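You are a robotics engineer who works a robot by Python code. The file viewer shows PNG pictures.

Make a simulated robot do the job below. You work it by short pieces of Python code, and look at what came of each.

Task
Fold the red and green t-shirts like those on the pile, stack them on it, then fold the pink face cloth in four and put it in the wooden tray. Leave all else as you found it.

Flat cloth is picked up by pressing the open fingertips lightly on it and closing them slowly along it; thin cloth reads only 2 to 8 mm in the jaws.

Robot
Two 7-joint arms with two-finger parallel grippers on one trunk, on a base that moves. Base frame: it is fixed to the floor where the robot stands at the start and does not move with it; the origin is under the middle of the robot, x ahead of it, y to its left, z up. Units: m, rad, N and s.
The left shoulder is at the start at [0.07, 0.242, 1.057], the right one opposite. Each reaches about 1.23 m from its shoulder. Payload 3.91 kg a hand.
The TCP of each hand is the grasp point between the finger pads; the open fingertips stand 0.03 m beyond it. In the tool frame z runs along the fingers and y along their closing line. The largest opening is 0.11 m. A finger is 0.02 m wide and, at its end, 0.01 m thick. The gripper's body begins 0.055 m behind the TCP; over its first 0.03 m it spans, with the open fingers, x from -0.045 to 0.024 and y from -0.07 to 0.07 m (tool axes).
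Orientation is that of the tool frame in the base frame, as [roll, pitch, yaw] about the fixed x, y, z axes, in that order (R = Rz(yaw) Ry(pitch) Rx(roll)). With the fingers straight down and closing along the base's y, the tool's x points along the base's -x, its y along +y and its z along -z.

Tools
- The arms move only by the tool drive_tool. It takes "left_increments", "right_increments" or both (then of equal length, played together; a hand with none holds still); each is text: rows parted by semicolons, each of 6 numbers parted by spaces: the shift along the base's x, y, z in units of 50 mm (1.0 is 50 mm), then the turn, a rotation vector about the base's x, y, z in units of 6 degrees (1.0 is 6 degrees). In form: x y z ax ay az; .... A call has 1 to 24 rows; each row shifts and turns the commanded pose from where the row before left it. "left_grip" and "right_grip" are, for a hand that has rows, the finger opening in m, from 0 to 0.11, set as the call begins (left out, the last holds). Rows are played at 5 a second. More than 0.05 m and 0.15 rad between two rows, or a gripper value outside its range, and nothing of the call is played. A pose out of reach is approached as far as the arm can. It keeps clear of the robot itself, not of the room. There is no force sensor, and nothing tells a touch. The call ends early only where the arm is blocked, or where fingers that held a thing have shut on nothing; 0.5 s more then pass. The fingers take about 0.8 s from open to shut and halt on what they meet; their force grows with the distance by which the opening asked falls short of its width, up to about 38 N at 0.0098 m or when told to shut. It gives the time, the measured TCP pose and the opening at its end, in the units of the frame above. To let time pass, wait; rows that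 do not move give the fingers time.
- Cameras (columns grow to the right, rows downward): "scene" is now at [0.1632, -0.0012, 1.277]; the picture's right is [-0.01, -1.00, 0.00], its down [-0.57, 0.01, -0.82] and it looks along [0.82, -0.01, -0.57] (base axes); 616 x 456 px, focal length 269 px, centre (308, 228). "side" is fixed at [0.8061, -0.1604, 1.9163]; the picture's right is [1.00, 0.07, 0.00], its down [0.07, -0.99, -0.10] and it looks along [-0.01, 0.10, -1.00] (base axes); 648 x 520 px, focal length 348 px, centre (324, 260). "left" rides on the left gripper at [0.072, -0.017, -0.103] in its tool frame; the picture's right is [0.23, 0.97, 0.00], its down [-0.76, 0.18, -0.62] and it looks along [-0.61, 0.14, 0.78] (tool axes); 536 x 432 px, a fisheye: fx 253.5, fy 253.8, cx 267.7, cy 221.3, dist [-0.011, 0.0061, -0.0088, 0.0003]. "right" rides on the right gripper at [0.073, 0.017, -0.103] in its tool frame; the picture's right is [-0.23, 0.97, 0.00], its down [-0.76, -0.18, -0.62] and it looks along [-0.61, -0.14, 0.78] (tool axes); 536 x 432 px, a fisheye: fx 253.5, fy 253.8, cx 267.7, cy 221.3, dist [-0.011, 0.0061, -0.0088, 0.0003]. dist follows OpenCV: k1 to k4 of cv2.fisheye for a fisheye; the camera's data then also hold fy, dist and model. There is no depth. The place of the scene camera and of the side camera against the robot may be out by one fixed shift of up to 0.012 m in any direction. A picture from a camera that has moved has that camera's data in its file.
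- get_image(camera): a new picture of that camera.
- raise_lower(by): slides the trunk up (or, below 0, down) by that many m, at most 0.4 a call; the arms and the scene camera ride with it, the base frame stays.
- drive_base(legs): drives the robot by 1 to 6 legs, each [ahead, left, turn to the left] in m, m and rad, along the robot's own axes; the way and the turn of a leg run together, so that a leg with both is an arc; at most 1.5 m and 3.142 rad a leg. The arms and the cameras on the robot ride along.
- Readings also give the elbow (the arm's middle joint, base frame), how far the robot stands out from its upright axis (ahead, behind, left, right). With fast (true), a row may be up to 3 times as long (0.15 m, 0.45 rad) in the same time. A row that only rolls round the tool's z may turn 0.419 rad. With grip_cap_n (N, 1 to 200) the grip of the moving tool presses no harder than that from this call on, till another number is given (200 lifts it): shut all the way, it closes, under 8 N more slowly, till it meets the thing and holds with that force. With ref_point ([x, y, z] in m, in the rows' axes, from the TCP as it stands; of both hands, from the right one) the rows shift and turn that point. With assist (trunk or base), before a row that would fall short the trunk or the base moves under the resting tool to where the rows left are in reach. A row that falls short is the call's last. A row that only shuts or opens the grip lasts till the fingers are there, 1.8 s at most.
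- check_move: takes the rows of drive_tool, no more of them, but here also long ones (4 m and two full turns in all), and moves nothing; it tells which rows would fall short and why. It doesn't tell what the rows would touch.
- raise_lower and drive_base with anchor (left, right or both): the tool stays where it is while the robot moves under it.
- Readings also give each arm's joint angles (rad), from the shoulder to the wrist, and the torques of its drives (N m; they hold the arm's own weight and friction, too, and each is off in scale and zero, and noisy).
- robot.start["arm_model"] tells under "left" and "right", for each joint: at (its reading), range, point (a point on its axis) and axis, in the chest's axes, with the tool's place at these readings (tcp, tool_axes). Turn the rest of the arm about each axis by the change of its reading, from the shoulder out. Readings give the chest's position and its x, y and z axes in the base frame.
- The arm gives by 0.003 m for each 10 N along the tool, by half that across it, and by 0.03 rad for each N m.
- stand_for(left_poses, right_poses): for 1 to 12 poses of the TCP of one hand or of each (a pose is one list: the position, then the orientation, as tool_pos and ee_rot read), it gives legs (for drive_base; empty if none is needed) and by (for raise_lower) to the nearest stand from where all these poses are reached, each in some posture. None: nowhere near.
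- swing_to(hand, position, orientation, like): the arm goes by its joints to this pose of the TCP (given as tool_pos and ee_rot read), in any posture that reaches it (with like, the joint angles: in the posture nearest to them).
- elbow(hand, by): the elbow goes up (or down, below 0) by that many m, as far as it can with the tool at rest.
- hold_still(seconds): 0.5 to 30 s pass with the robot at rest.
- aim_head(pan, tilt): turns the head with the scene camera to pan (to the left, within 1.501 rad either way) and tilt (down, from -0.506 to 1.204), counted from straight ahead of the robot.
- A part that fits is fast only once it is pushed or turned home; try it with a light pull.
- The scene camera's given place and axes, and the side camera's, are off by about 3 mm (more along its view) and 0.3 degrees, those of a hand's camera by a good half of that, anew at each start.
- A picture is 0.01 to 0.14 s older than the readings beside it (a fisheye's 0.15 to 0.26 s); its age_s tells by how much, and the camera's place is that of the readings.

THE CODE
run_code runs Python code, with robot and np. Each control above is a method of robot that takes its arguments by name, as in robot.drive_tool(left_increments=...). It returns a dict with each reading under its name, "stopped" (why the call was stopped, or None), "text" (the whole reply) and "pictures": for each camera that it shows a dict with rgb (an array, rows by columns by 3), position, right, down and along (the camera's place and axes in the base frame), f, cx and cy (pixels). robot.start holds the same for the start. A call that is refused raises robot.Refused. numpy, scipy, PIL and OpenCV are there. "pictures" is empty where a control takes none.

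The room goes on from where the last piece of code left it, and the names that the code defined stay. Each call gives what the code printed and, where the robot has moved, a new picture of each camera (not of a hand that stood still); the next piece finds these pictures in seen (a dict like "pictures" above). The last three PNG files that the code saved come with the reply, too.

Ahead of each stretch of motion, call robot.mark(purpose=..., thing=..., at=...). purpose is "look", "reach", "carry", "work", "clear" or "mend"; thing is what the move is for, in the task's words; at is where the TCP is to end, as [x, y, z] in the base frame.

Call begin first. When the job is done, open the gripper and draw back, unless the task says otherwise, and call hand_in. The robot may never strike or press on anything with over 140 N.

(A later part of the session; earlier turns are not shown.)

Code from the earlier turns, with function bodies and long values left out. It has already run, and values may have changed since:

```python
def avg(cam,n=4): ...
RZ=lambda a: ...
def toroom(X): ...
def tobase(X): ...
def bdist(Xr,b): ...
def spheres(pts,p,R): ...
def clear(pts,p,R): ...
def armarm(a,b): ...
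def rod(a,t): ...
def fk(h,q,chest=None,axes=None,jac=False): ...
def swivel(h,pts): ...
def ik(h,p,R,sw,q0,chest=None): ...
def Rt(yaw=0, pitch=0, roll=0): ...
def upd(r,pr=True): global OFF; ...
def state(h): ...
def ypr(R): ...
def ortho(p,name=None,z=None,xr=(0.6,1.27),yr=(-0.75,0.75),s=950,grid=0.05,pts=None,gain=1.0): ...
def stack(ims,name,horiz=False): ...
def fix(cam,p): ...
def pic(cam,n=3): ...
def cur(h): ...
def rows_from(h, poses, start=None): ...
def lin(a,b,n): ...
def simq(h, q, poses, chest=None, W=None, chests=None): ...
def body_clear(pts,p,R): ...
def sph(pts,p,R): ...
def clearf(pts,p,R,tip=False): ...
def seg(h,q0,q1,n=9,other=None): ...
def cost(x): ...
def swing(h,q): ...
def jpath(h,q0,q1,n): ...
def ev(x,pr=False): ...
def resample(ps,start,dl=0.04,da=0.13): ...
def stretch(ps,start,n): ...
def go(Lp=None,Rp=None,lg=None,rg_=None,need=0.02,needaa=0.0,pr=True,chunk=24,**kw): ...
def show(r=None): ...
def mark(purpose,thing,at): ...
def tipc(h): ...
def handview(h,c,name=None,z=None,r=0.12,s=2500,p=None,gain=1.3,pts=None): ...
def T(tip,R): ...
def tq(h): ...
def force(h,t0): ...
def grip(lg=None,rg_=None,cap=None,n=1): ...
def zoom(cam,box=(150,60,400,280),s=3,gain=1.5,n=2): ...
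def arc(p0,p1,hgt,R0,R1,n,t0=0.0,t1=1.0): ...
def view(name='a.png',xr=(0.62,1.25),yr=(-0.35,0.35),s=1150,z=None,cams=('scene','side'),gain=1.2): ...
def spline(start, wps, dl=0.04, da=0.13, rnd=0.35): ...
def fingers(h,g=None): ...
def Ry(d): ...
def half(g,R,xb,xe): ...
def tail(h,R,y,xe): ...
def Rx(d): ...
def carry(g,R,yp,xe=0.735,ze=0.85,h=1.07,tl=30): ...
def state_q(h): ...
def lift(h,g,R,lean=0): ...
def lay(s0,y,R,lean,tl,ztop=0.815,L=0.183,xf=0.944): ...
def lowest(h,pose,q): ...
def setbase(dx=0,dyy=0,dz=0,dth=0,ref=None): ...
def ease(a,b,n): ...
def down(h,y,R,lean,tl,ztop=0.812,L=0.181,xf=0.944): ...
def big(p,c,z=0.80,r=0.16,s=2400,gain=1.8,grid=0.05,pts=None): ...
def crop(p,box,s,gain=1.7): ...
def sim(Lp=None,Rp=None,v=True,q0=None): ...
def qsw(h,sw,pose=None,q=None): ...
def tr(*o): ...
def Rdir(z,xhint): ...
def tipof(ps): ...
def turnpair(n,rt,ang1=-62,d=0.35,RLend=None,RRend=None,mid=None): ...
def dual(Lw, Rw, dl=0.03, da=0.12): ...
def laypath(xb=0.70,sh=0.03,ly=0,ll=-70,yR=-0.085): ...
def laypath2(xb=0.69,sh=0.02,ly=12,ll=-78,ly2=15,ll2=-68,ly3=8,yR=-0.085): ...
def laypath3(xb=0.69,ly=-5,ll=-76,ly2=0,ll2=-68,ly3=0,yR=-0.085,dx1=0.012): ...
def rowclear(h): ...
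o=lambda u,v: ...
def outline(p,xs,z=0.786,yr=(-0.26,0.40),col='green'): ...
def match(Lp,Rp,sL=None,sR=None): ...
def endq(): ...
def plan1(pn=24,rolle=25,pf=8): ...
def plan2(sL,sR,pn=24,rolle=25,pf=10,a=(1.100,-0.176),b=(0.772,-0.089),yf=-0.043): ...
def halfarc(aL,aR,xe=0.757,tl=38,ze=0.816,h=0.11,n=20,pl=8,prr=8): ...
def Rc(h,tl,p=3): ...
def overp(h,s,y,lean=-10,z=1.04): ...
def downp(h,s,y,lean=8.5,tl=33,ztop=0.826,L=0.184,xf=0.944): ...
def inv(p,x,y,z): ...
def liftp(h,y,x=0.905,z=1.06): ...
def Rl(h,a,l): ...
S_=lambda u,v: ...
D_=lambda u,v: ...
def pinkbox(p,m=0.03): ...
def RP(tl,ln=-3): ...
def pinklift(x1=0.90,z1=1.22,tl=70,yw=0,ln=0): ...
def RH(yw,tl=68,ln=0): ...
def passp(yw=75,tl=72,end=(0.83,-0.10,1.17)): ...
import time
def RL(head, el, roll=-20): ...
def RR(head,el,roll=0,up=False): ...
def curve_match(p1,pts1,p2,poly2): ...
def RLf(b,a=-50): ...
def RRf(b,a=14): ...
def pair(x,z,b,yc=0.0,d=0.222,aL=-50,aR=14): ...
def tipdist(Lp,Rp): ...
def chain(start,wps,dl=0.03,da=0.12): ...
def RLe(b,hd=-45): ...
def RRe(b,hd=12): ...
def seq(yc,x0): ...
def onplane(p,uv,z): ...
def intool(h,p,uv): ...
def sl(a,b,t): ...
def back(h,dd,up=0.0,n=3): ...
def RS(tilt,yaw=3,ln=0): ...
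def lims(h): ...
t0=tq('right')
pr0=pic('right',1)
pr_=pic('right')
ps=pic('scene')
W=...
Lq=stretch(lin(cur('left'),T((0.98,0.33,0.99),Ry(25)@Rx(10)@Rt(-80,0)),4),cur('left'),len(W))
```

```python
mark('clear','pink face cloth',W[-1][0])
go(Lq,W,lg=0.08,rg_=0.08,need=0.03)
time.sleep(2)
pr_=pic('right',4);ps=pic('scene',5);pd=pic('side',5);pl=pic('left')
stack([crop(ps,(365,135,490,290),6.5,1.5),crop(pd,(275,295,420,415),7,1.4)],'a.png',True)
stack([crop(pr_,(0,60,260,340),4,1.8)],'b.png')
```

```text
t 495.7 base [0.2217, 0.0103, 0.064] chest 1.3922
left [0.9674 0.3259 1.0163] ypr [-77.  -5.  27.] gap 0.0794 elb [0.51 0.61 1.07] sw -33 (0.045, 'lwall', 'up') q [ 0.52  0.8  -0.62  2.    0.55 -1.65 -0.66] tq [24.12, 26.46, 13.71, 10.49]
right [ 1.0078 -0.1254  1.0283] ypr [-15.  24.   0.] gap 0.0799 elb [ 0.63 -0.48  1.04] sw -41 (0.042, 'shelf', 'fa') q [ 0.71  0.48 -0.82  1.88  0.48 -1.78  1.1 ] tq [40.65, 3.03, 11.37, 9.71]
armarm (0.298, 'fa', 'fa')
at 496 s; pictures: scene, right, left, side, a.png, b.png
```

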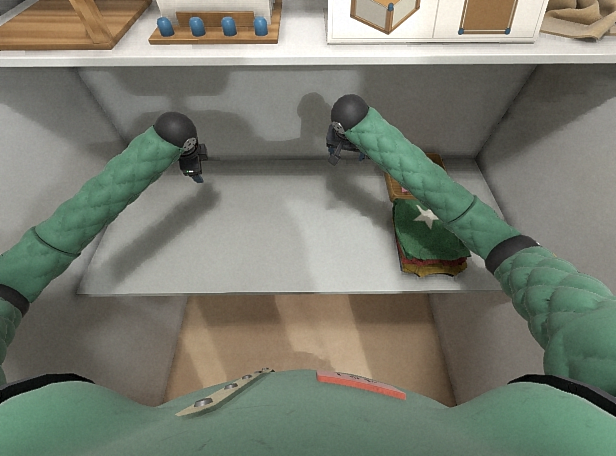

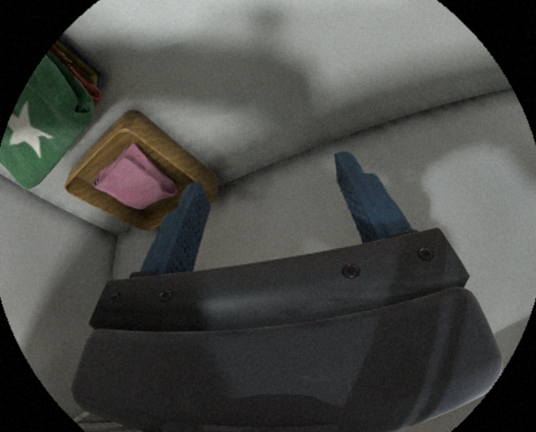

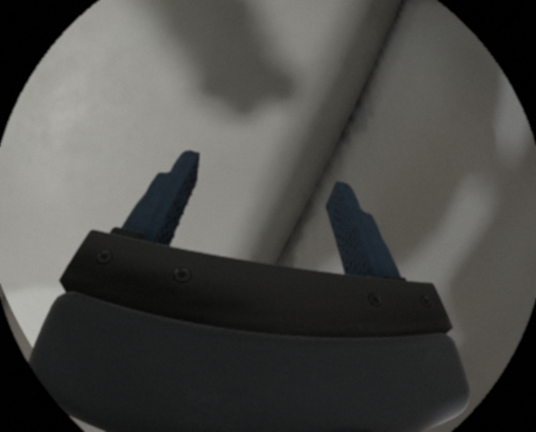

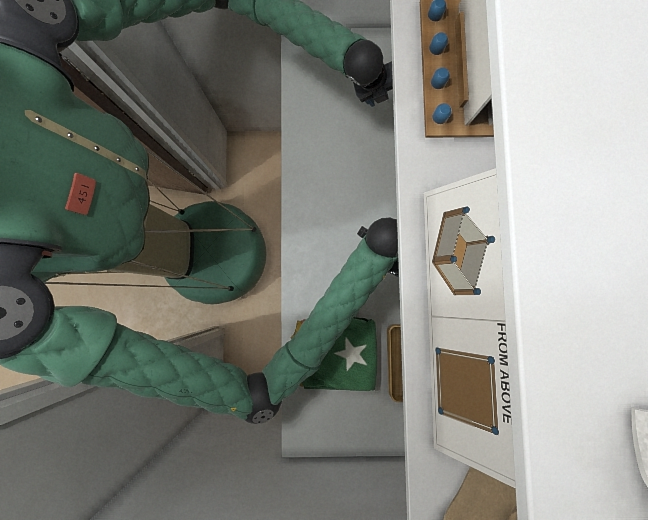

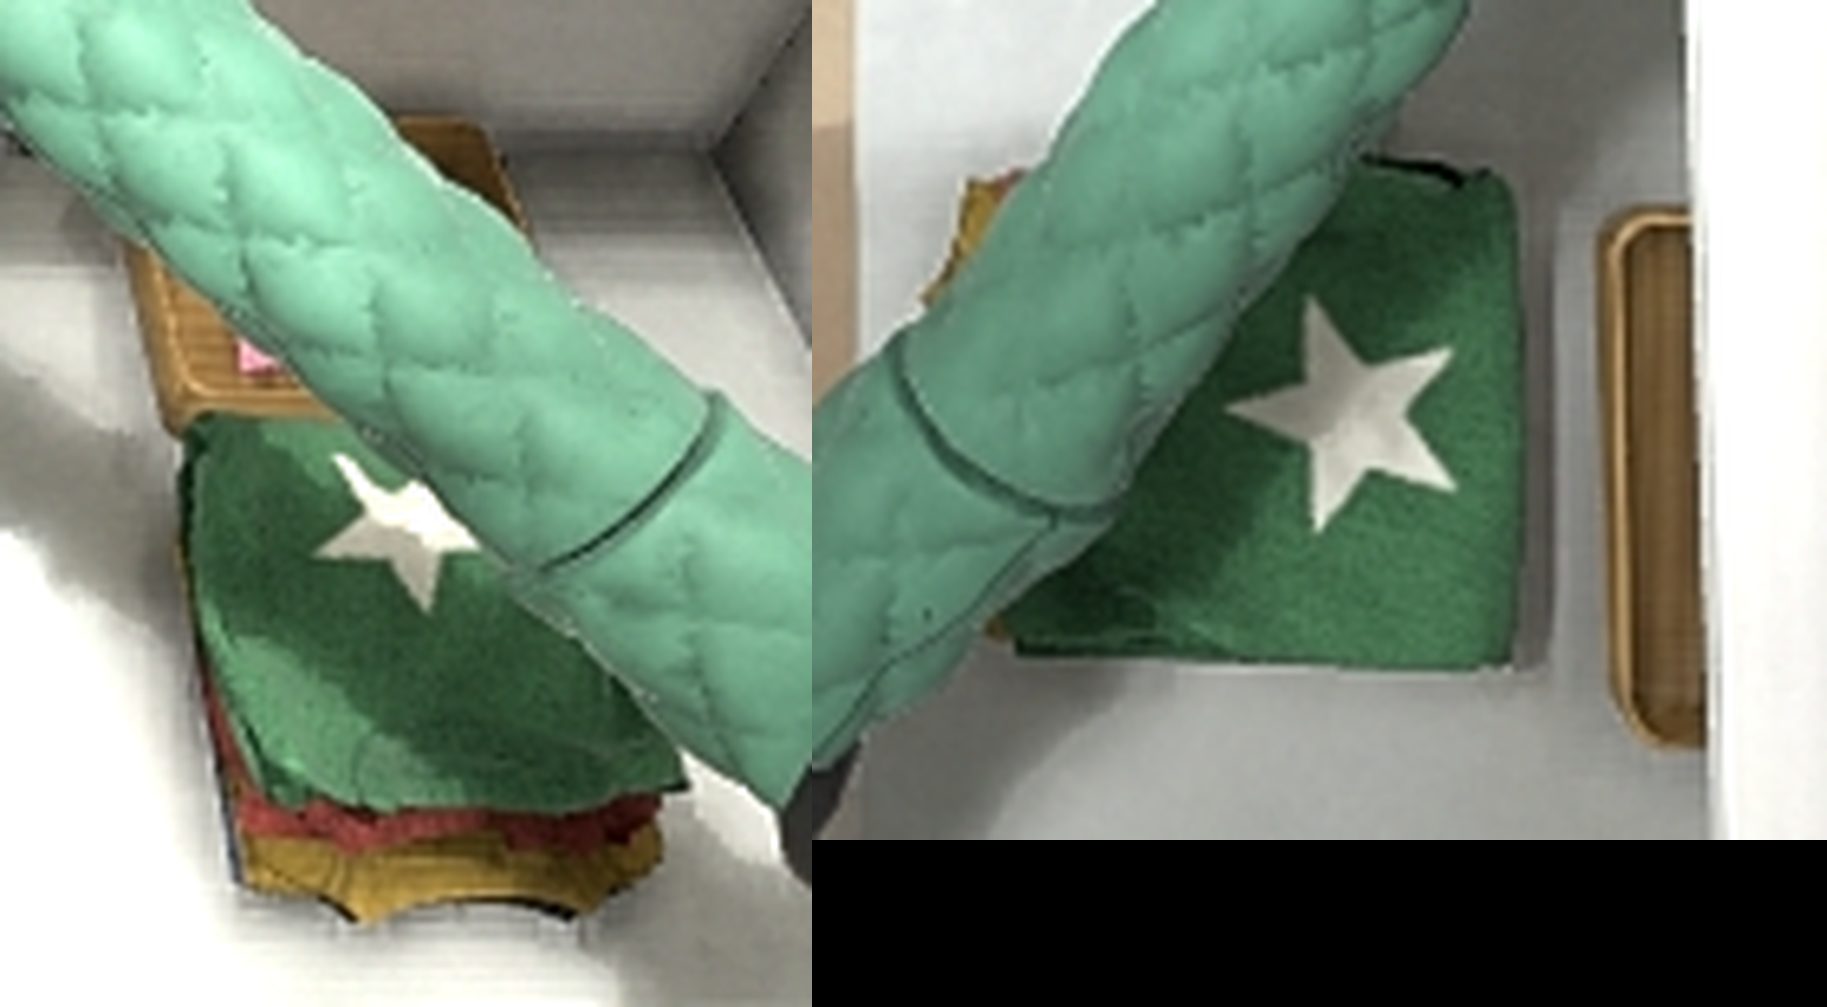

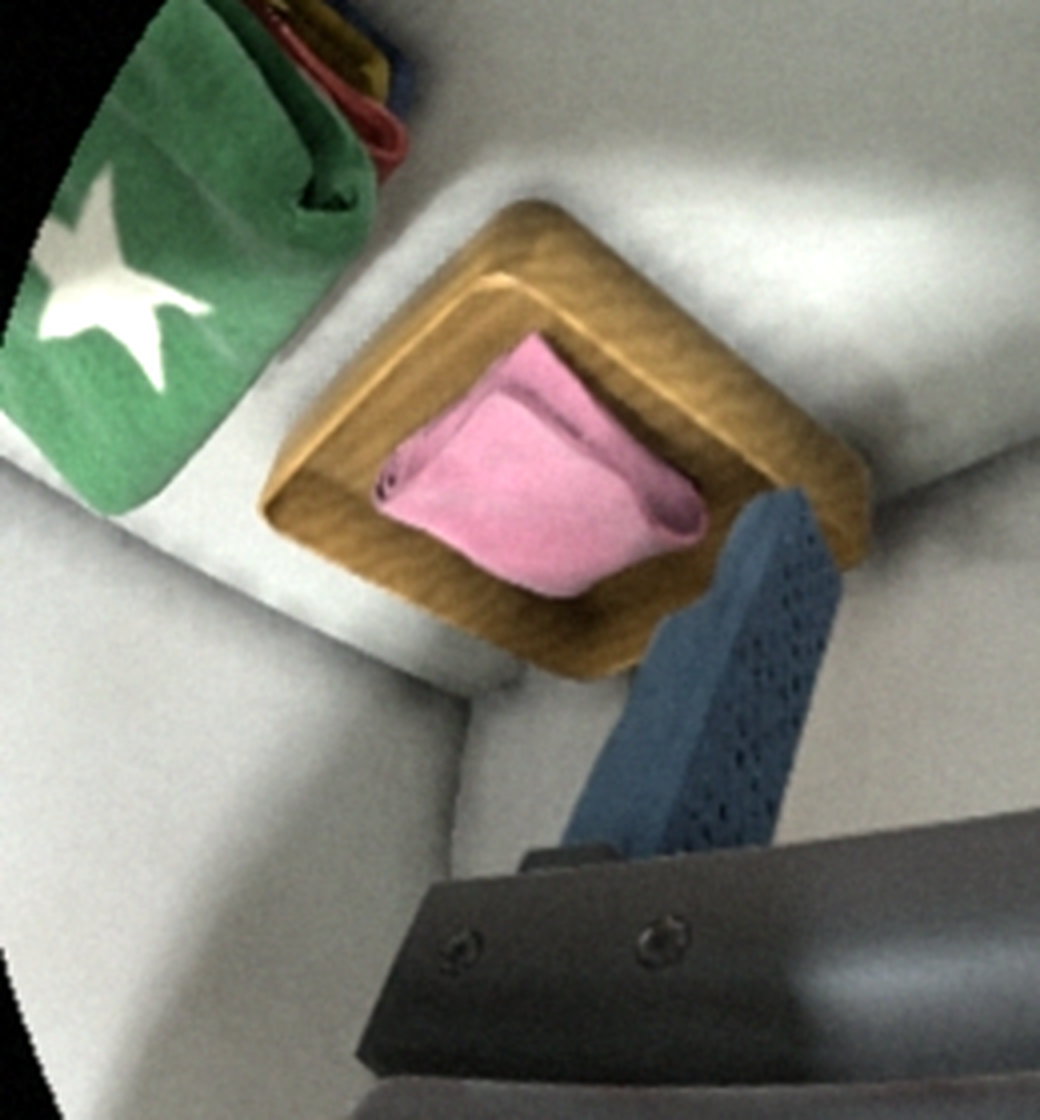

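```python
def campos(tip,R):
    P,_=T(tip,R);return P+R@np.array([0.073,0.017,-0.103])
def meet(c1,p1,c2,p2):
    d1=np.array(p1)-c1;d2=np.array(p2)-c2;t=np.linalg.lstsq(np.c_[d1,-d2],c2-c1,rcond=None)[0];a=c1+t[0]*d1;b=c2+t[1]*d2;return ((a+b)/2).round(3),round(float(np.linalg.norm(a-b)),4)
cs=toroom(ps['position']);cr=toroom(pr_['position'])
print('table far-left',meet(campos((0.967,0.012,0.825),RS(14,5,1)),(1.046,0.152,0.795),cs,(1.038,0.131,0.795)))
print('table near-left top',meet(campos((0.967,0.012,0.825),RS(14,5,1)),(0.910,0.129,0.795),cs,(0.912,0.120,0.795)))
c1=campos((1.105,-0.485,0.885),RS(13,1,6))
print('tray far-left',meet(c1,(1.191,-0.360,0.805),cr,onplane(pr_,(697/4,60+540/4),0.805)))
print('tray near-left inner',meet(c1,(1.049,-0.373,0.805),cr,onplane(pr_,(535/4,60+333/4),0.805)))
print('tray near-left outer',meet(c1,(1.054,-0.384,0.805),cr,onplane(pr_,(500/4,60+390/4),0.805)))
print('tray spine near',meet(c1,(1.056,-0.509,0.805),cr,onplane(pr_,(373/4,60+497/4),0.805)))
p8=pic('right',10)
stack([crop(p8,(80,130,190,220),12,2.0)],'b.png')
```

```text
table far-left (array([1.02 , 0.127, 0.819]), 0.0046)
table near-left top (array([0.908, 0.12 , 0.804]), 0.0037)
tray far-left (array([ 1.168, -0.378,  0.831]), 0.0018)
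tray near-left inner (array([ 1.05 , -0.367,  0.795]), 0.0002)
tray near-left outer (array([ 1.053, -0.388,  0.812]), 0.0002)
tray spine near (array([ 1.056, -0.509,  0.808]), 0.0001)
at 496 s; pictures: b.png
```

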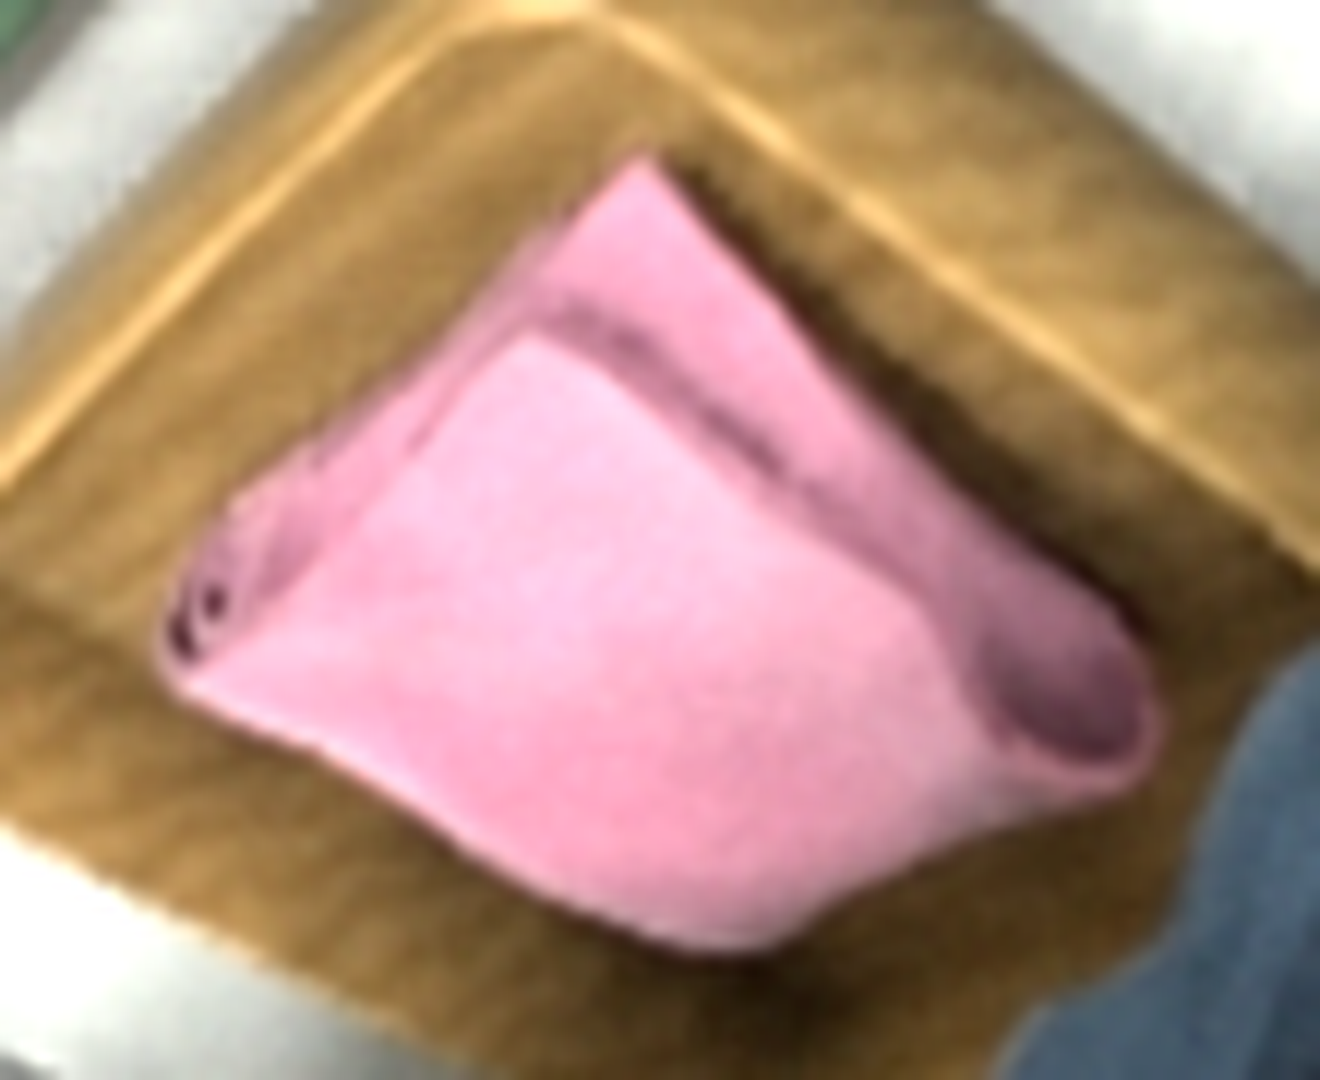

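```python
s0=robot.start['pictures']['side']
stack([crop(s0,(0,0,648,520),1.4,1.1),crop(pd,(0,0,648,520),1.4,1.1)],'a.png',True)
s1=robot.start['pictures']['scene']
stack([crop(s1,(0,0,616,456),1.4,1.1),crop(ps,(0,0,616,456),1.4,1.1)],'b.png',True)
```

```text
at 496 s; pictures: a.png, b.png
```

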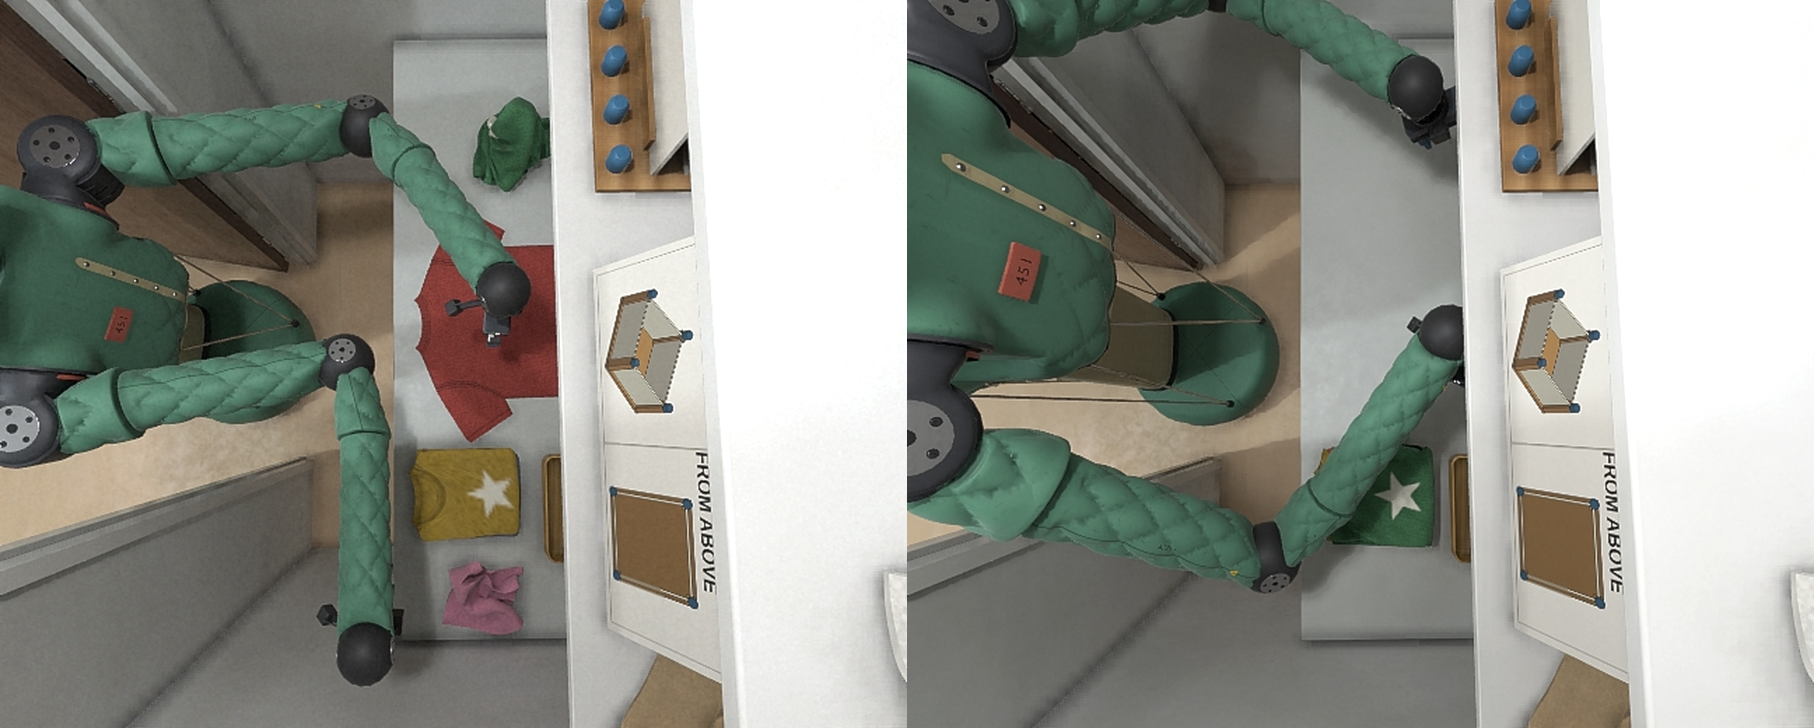

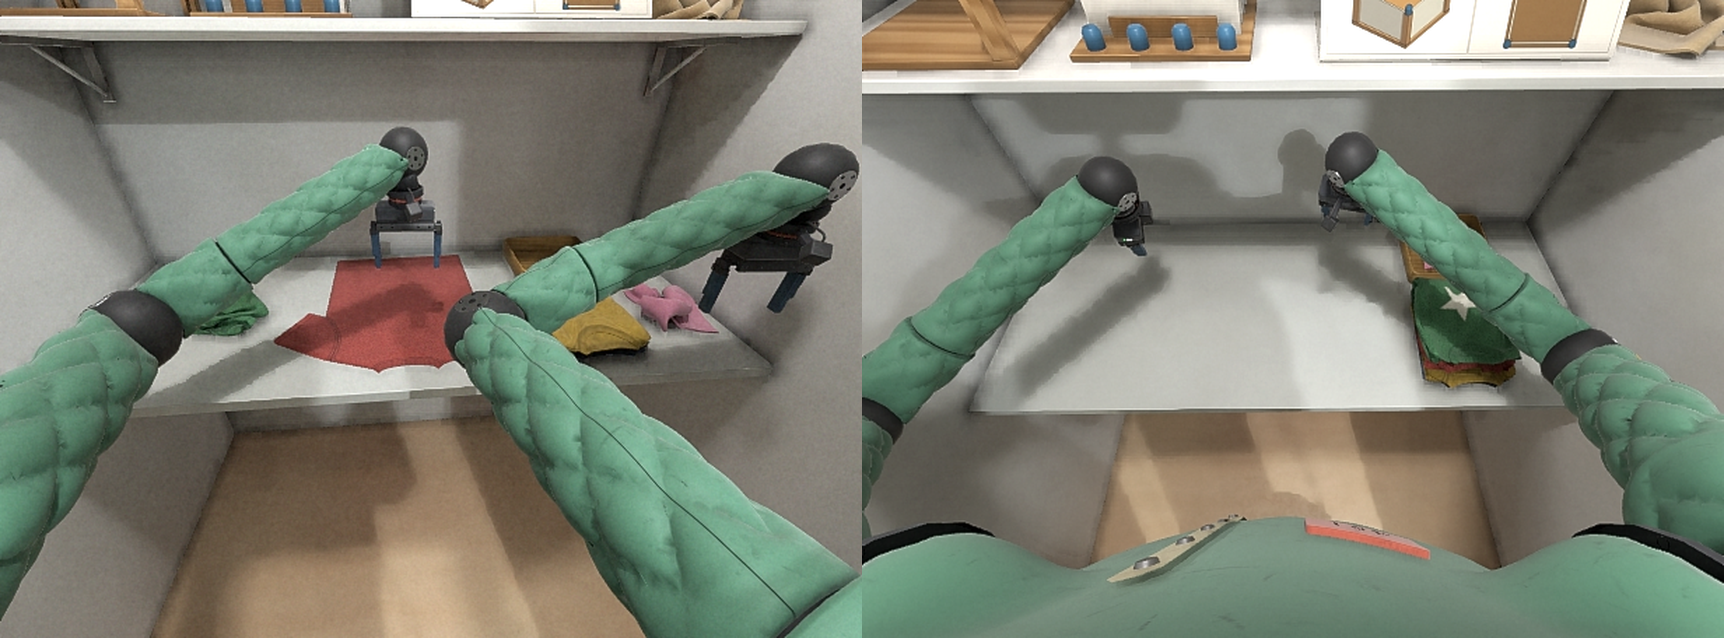

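Request:
hand_in()

```text
Handed in.
```

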